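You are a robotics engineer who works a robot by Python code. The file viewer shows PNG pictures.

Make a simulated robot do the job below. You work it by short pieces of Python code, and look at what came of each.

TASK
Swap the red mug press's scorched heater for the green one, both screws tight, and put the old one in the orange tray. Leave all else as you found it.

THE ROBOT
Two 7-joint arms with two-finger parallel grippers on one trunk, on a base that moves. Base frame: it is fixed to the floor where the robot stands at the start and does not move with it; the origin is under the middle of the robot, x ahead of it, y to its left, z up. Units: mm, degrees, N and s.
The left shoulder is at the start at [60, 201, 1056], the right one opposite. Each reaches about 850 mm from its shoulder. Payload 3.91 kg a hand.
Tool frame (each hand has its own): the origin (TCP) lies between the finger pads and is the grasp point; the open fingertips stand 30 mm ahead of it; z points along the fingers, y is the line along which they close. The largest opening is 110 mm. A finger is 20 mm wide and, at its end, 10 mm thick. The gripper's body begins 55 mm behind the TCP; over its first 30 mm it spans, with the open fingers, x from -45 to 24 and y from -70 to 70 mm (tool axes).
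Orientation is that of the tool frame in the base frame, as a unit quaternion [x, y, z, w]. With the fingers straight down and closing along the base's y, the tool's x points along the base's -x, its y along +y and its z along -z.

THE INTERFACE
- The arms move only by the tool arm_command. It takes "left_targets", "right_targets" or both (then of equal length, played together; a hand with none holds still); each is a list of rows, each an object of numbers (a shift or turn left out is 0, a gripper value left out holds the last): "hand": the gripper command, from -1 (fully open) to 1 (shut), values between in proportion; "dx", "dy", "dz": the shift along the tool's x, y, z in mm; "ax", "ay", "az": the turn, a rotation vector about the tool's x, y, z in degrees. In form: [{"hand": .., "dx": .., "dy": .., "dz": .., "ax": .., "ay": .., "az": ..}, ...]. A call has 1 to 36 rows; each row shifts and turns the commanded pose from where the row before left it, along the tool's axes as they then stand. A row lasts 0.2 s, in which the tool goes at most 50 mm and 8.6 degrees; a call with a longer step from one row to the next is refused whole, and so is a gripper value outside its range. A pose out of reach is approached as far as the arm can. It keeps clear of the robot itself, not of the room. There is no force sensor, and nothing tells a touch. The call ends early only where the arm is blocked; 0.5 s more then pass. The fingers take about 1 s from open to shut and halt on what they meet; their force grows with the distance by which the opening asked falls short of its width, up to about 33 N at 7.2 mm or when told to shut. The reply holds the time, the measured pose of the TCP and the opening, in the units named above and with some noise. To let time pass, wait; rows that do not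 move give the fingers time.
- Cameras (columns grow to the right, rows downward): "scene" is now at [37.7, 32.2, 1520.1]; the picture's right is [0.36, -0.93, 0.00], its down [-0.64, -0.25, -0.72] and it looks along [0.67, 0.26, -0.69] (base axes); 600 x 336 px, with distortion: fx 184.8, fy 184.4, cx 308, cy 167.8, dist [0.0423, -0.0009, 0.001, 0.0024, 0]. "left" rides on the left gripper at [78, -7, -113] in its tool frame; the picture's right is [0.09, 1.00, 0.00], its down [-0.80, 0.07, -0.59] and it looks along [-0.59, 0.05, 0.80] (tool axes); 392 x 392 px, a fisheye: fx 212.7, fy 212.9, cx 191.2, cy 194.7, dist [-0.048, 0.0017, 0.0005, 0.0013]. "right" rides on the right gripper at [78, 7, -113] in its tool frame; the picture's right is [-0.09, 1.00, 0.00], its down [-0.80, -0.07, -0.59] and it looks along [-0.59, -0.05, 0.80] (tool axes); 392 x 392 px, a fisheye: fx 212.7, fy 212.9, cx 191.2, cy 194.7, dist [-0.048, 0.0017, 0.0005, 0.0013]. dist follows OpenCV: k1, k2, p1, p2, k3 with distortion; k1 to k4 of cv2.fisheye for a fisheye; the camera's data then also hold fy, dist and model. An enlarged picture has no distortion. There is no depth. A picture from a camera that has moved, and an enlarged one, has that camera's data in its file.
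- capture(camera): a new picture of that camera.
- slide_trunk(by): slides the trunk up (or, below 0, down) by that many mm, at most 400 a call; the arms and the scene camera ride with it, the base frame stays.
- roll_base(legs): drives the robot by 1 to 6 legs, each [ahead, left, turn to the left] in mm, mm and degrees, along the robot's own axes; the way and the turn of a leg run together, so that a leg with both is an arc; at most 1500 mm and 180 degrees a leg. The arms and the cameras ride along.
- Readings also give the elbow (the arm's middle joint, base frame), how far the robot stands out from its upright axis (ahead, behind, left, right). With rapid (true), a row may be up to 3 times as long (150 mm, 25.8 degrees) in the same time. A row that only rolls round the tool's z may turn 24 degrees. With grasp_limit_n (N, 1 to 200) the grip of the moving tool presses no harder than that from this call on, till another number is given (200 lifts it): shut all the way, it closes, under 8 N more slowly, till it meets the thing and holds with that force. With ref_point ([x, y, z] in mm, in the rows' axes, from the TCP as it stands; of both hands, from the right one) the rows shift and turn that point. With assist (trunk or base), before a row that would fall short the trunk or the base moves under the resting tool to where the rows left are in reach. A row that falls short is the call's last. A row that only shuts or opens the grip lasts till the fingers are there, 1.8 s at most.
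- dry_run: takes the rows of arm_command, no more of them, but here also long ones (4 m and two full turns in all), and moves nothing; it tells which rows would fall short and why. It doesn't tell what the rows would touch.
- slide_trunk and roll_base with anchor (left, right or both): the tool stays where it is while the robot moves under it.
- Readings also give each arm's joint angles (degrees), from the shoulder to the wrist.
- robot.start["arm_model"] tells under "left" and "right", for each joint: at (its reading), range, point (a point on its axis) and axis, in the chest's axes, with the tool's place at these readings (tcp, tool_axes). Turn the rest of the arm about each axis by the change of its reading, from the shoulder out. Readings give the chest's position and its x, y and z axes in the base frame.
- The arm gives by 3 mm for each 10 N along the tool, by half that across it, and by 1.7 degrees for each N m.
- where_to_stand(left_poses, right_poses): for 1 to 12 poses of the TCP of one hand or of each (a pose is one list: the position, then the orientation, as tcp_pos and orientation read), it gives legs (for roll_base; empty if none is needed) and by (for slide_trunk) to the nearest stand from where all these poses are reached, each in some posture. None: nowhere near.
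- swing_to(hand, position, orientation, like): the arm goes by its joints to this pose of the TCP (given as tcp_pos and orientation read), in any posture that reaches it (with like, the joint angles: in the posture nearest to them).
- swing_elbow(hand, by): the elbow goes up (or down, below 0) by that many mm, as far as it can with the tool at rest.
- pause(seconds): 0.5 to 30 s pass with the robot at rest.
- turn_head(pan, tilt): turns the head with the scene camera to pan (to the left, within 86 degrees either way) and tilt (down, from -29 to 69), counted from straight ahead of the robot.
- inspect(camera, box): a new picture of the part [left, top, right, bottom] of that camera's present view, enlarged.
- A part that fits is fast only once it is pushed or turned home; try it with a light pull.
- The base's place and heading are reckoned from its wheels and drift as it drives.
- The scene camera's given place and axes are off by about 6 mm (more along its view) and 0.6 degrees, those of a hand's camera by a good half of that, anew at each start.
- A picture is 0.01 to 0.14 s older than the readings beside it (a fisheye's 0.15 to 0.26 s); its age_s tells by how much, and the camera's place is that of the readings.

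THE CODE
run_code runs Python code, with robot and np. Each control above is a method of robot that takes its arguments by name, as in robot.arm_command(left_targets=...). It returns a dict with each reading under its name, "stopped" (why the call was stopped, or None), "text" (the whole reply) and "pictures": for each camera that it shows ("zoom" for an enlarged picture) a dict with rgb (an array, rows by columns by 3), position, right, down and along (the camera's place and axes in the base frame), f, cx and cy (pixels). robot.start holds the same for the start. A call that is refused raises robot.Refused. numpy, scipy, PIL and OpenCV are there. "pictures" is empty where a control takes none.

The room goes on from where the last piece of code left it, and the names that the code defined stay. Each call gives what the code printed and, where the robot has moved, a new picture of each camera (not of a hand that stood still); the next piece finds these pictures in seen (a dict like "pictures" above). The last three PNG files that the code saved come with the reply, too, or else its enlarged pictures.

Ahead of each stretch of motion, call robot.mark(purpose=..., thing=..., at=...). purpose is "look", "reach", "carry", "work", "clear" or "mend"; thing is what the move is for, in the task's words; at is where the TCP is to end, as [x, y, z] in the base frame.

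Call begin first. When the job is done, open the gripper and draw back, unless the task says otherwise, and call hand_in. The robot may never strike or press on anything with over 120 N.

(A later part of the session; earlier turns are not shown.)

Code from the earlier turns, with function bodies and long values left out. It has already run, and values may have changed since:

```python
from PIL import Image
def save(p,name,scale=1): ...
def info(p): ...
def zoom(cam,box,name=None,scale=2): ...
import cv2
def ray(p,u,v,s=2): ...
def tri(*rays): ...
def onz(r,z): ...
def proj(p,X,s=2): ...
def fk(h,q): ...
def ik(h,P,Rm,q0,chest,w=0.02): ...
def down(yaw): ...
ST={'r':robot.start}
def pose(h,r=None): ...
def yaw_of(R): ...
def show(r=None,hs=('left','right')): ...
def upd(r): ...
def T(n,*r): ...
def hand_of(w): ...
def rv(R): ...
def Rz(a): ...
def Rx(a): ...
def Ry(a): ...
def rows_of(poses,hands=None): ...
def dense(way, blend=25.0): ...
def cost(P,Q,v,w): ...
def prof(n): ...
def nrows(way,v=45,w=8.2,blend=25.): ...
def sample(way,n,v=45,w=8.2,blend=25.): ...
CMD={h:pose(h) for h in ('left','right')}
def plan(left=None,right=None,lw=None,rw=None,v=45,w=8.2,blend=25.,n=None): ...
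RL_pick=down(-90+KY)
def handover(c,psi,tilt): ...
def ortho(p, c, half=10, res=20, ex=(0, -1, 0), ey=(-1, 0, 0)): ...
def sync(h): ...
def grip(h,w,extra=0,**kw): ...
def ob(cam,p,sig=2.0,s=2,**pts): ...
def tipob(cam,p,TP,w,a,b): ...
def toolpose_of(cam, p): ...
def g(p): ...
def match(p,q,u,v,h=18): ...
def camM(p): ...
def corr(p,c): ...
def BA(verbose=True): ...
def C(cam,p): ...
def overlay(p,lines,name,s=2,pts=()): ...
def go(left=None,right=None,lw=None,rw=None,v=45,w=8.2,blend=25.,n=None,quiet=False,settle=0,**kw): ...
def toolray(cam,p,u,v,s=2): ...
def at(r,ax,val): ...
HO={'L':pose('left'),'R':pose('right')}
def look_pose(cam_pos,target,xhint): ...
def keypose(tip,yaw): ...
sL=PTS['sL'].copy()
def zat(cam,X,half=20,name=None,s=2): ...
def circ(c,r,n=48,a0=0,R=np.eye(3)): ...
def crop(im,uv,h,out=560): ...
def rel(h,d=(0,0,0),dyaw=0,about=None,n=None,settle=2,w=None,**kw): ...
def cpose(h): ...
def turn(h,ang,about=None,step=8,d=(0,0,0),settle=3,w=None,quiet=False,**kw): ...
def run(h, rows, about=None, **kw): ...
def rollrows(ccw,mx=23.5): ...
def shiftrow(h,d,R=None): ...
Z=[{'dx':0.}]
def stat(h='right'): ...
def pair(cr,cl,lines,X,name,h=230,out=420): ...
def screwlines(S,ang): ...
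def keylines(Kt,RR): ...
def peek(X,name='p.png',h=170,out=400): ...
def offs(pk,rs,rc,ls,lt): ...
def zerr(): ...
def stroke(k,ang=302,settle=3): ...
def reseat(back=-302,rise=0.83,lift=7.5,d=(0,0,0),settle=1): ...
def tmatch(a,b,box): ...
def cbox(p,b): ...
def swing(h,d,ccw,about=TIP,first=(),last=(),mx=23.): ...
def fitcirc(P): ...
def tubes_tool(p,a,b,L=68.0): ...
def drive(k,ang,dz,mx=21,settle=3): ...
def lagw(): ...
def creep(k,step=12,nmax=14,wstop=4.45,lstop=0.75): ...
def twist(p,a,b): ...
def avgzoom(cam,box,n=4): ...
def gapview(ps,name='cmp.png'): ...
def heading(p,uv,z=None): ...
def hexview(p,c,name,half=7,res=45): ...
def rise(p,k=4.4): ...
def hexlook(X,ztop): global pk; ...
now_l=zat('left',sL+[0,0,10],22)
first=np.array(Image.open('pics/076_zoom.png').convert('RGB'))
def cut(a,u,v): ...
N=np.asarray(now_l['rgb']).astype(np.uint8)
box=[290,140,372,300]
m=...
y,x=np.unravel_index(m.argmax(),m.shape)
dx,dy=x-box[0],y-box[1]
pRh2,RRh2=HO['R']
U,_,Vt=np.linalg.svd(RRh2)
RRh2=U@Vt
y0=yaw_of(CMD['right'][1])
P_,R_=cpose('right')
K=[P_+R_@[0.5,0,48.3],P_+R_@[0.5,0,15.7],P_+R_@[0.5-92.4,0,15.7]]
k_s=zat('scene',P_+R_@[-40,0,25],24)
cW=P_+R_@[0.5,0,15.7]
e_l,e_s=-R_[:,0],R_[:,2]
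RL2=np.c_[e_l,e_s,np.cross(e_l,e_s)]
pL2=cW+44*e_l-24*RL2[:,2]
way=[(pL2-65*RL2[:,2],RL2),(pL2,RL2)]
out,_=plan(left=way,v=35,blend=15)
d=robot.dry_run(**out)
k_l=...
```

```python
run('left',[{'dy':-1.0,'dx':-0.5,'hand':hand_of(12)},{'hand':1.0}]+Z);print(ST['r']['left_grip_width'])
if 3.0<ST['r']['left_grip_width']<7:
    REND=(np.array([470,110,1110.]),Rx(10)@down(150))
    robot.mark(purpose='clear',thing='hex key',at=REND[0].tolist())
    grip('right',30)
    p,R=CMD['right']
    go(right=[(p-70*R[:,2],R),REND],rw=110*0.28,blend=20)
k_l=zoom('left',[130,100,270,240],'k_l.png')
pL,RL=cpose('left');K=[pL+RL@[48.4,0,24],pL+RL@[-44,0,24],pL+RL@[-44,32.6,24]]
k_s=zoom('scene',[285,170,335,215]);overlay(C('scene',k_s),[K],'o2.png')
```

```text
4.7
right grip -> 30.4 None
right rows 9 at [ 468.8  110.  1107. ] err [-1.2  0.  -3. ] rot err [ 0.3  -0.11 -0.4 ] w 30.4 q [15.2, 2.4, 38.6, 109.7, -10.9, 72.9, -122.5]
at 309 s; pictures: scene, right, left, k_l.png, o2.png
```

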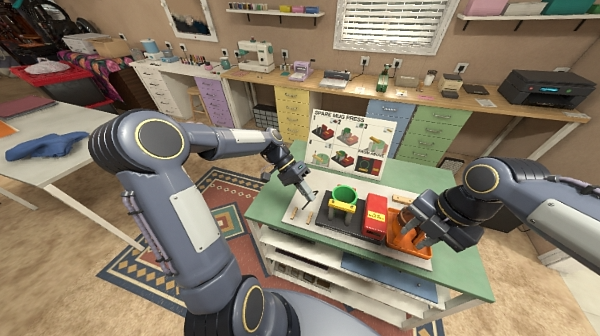

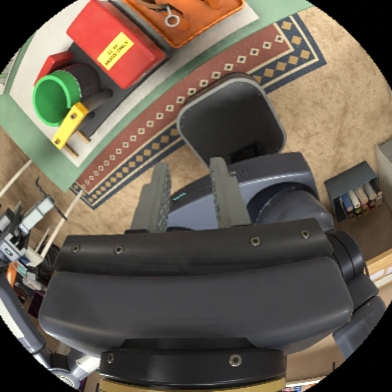

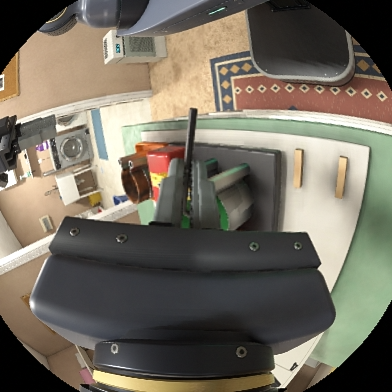

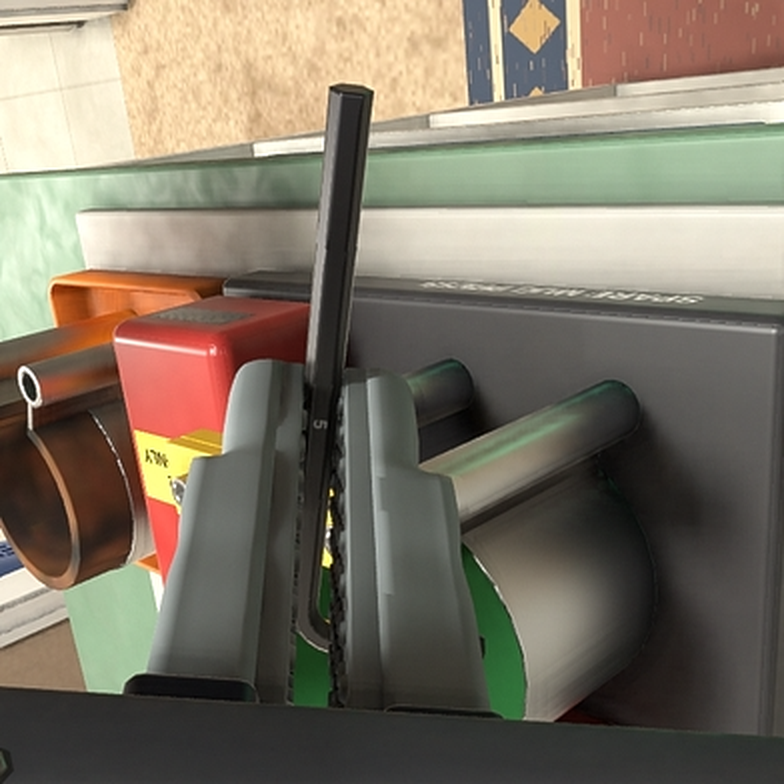

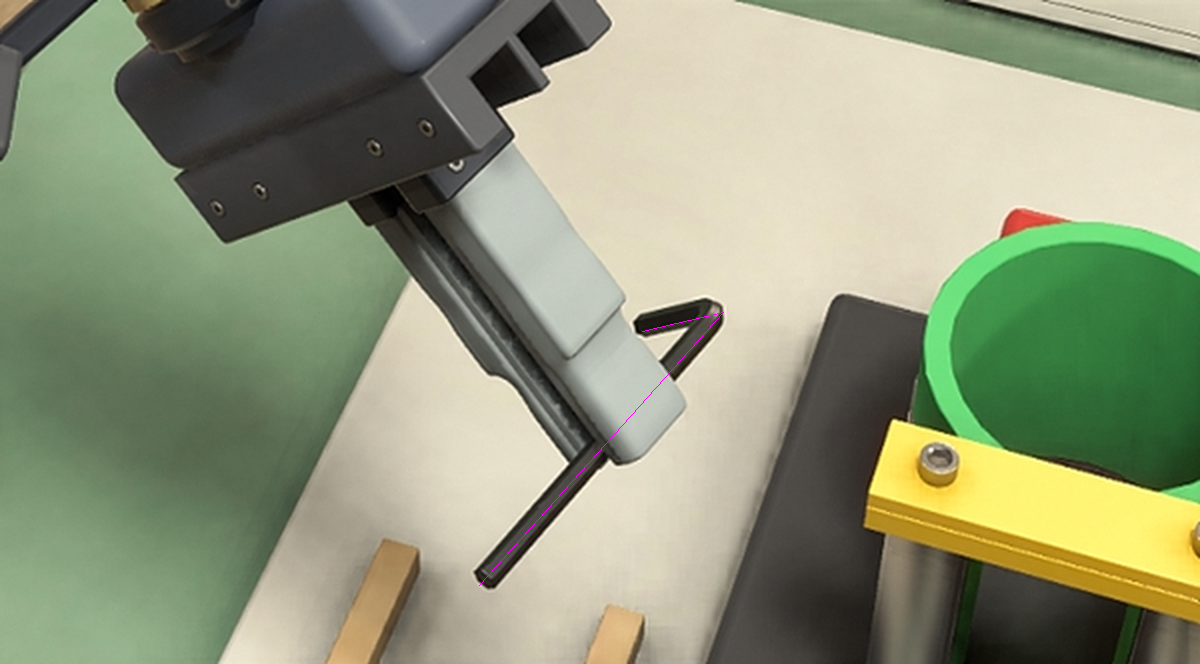

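```python
sync('left')
PK=np.array([558.8,460.0,855.3])
robot.mark(purpose='carry',thing='hex key',at=PK.tolist())
go(left=[(np.array([545,455,1000.]),Rz(-15)@Rx(-25)@down(-30)),(PK+[0,0,70],RL_pick),(PK+[0,0,7],RL_pick)],settle=2)
k_l=zoom('left',[140,110,250,220],'k_l.png');k_s=zoom('scene',[280,195,322,235],'k_s.png')
```

```text
left rows 16 at [559.6 459.7 861.6] err [ 0.8 -0.3 -0.7] rot err [0.16 0.   0.1 ] w 4.7 q [8.0, 36.6, 8.0, 111.0, -40.7, 40.4, -54.7]
at 313 s; pictures: scene, left, k_l.png, k_s.png
```

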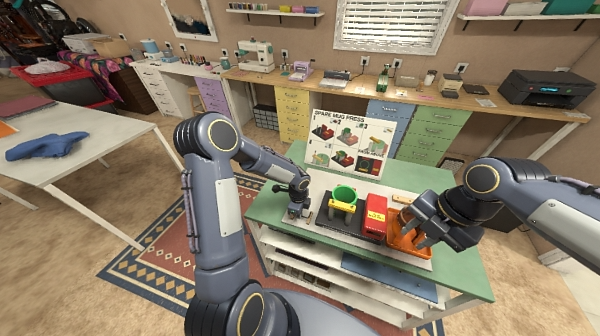

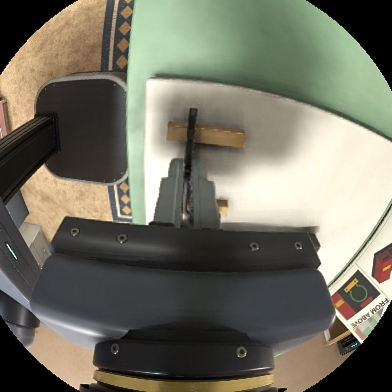

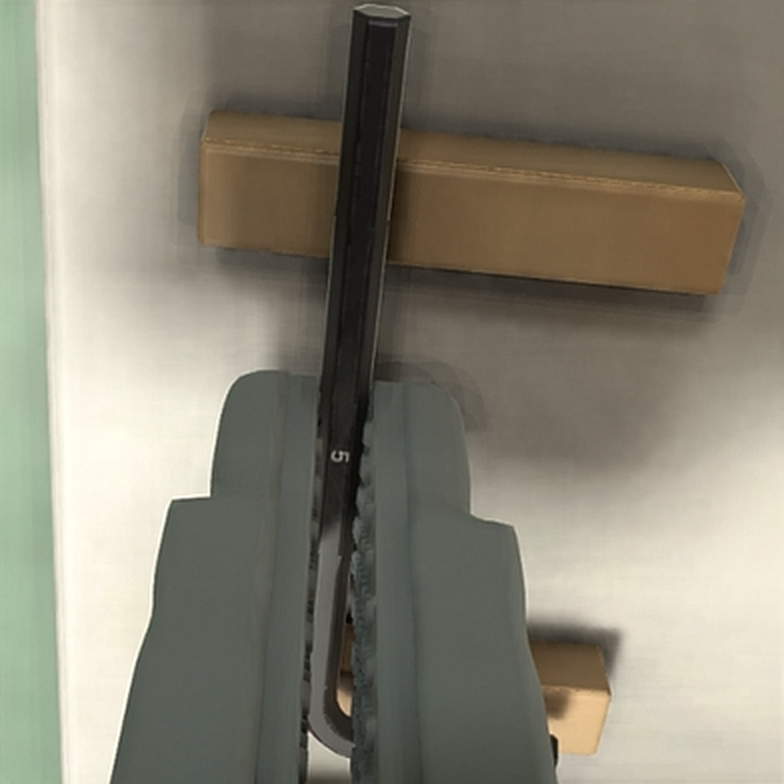

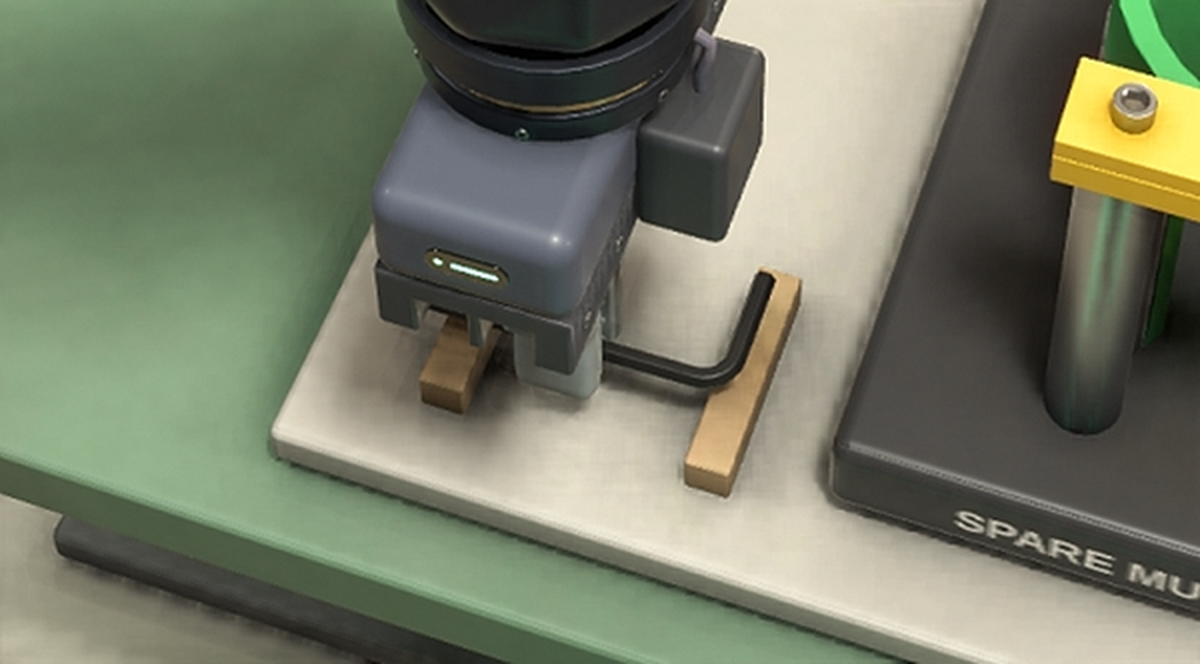

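```python
rel('left',[-0.5,-0.8,-7.0],n=2,settle=1)
LEND=(np.array([490,560,1075.]),down(-45))
robot.mark(purpose='clear',thing='hex key',at=LEND[0].tolist())
grip('left',28)
p,R=CMD['left']
out,end=plan(left=[(p+[0,0,80],R),LEND],blend=25);rows=out['left_targets'];rows[2]['hand']=-1.0
r=upd(robot.arm_command(left_targets=rows+Z*2,right_targets=[{'hand':-1.0}]+Z*(len(rows)+1)));CMD['left']=end['left'];show()
f1=zoom('scene',[280,165,440,265],'f1.png');f2=zoom('scene',[322,180,364,222],'f2.png');f3=zoom('scene',[280,195,322,235],'f3.png')
```

```text
left rows 3 at [557.7 458.1 856. ] err [-0.6 -1.1  0.7] rot err [0.16 0.   0.1 ] w 4.7 q [7.8, 37.3, 7.5, 111.2, -41.3, 39.4, -54.0]
left grip -> 27.7 None
t 316.3 stopped None chest [130.7, 243.1, 1057.2]
left [ 490.5  559.  1075.8] z [0.0048, -0.0042, -1.0] yaw -45.18 w 110.2 q [13.1, 0.6, 7.1, 106.5, -20.9, 72.2, -44.7]
right [ 467.   108.9 1107.1] z [0.0049, 0.1783, -0.984] yaw 150.11 w 109.9 q [15.2, 2.5, 38.5, 109.7, -11.0, 72.8, -122.5]
at 316 s; pictures: scene, right, left, f1.png, f2.png, f3.png
```

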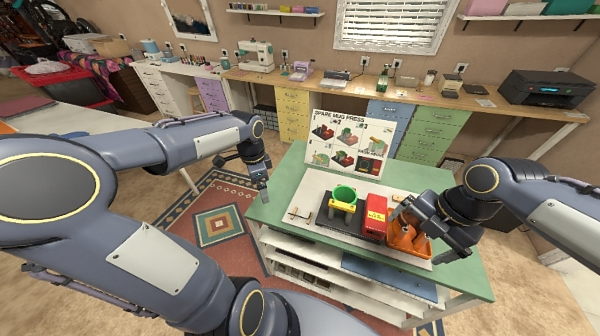

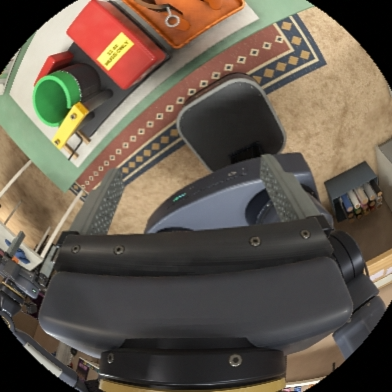

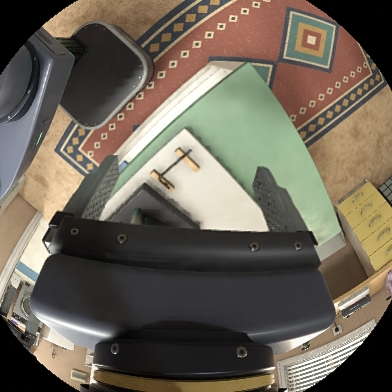

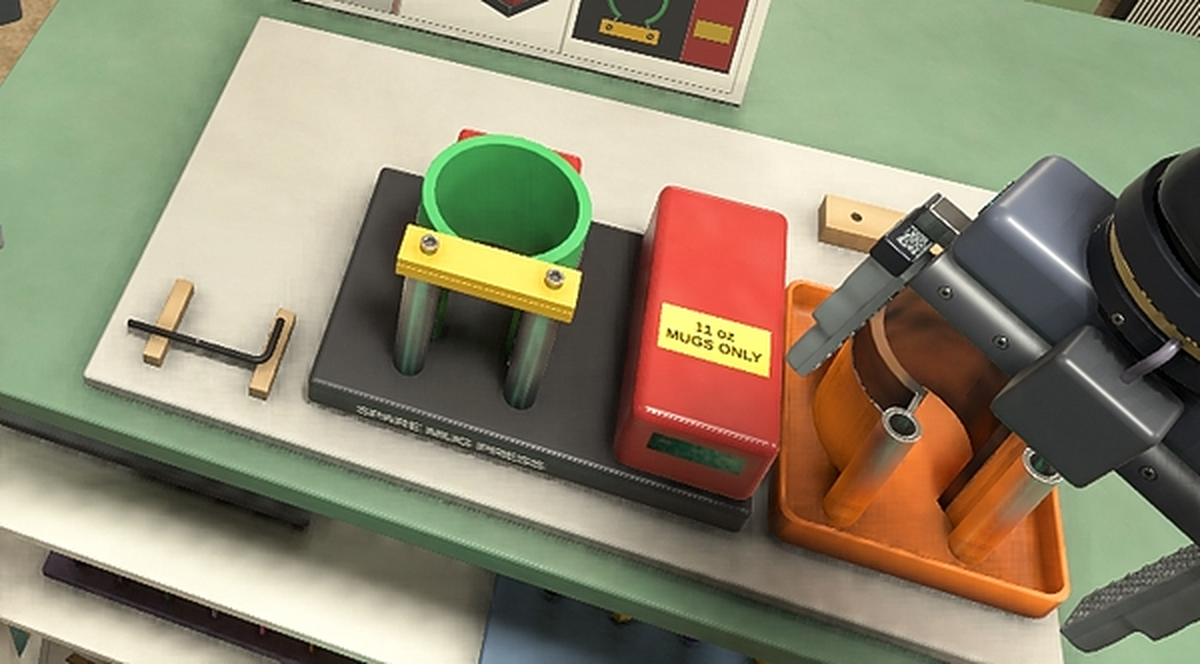

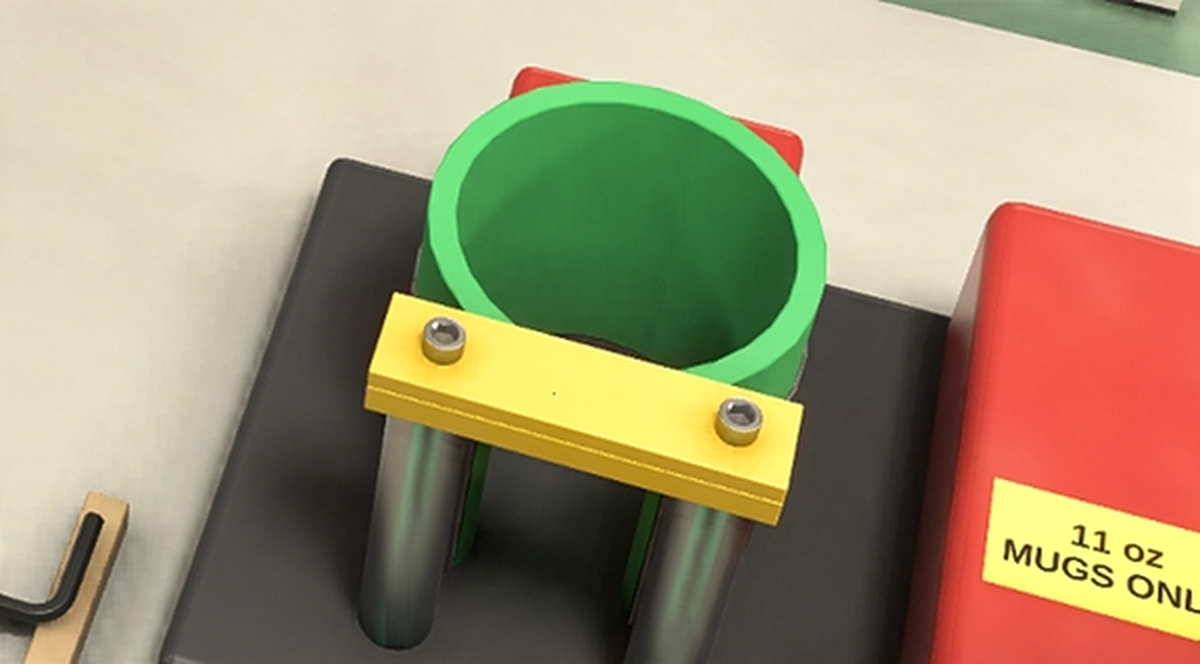

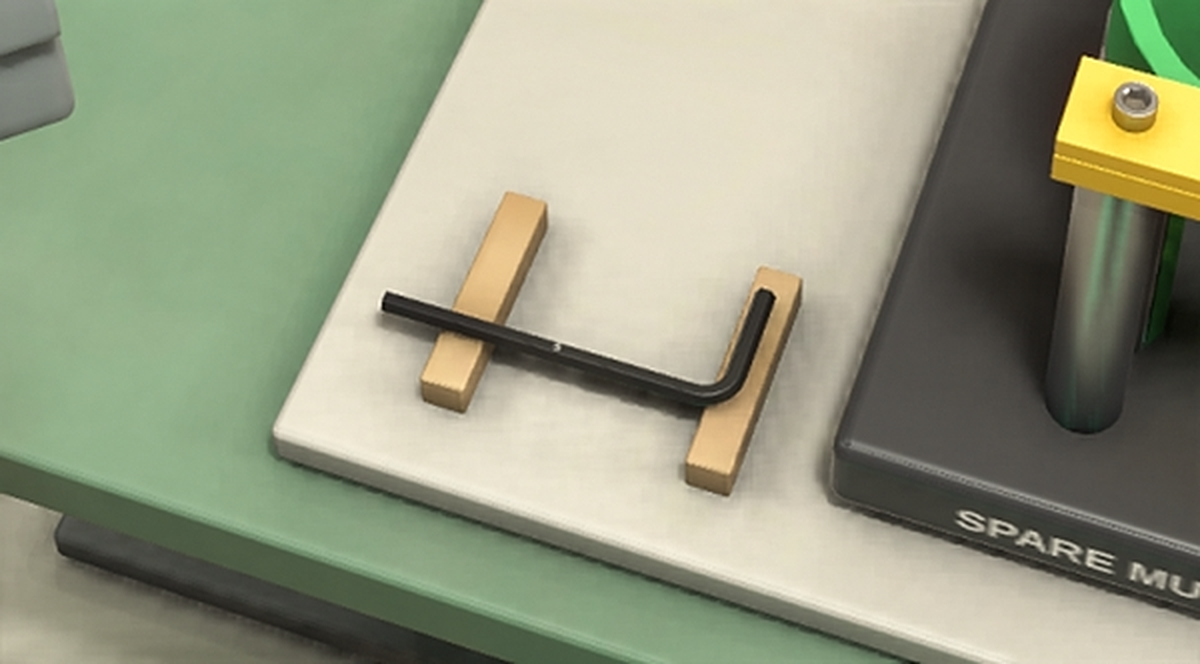

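Request:
hand_in()

```text
Handed in.
```

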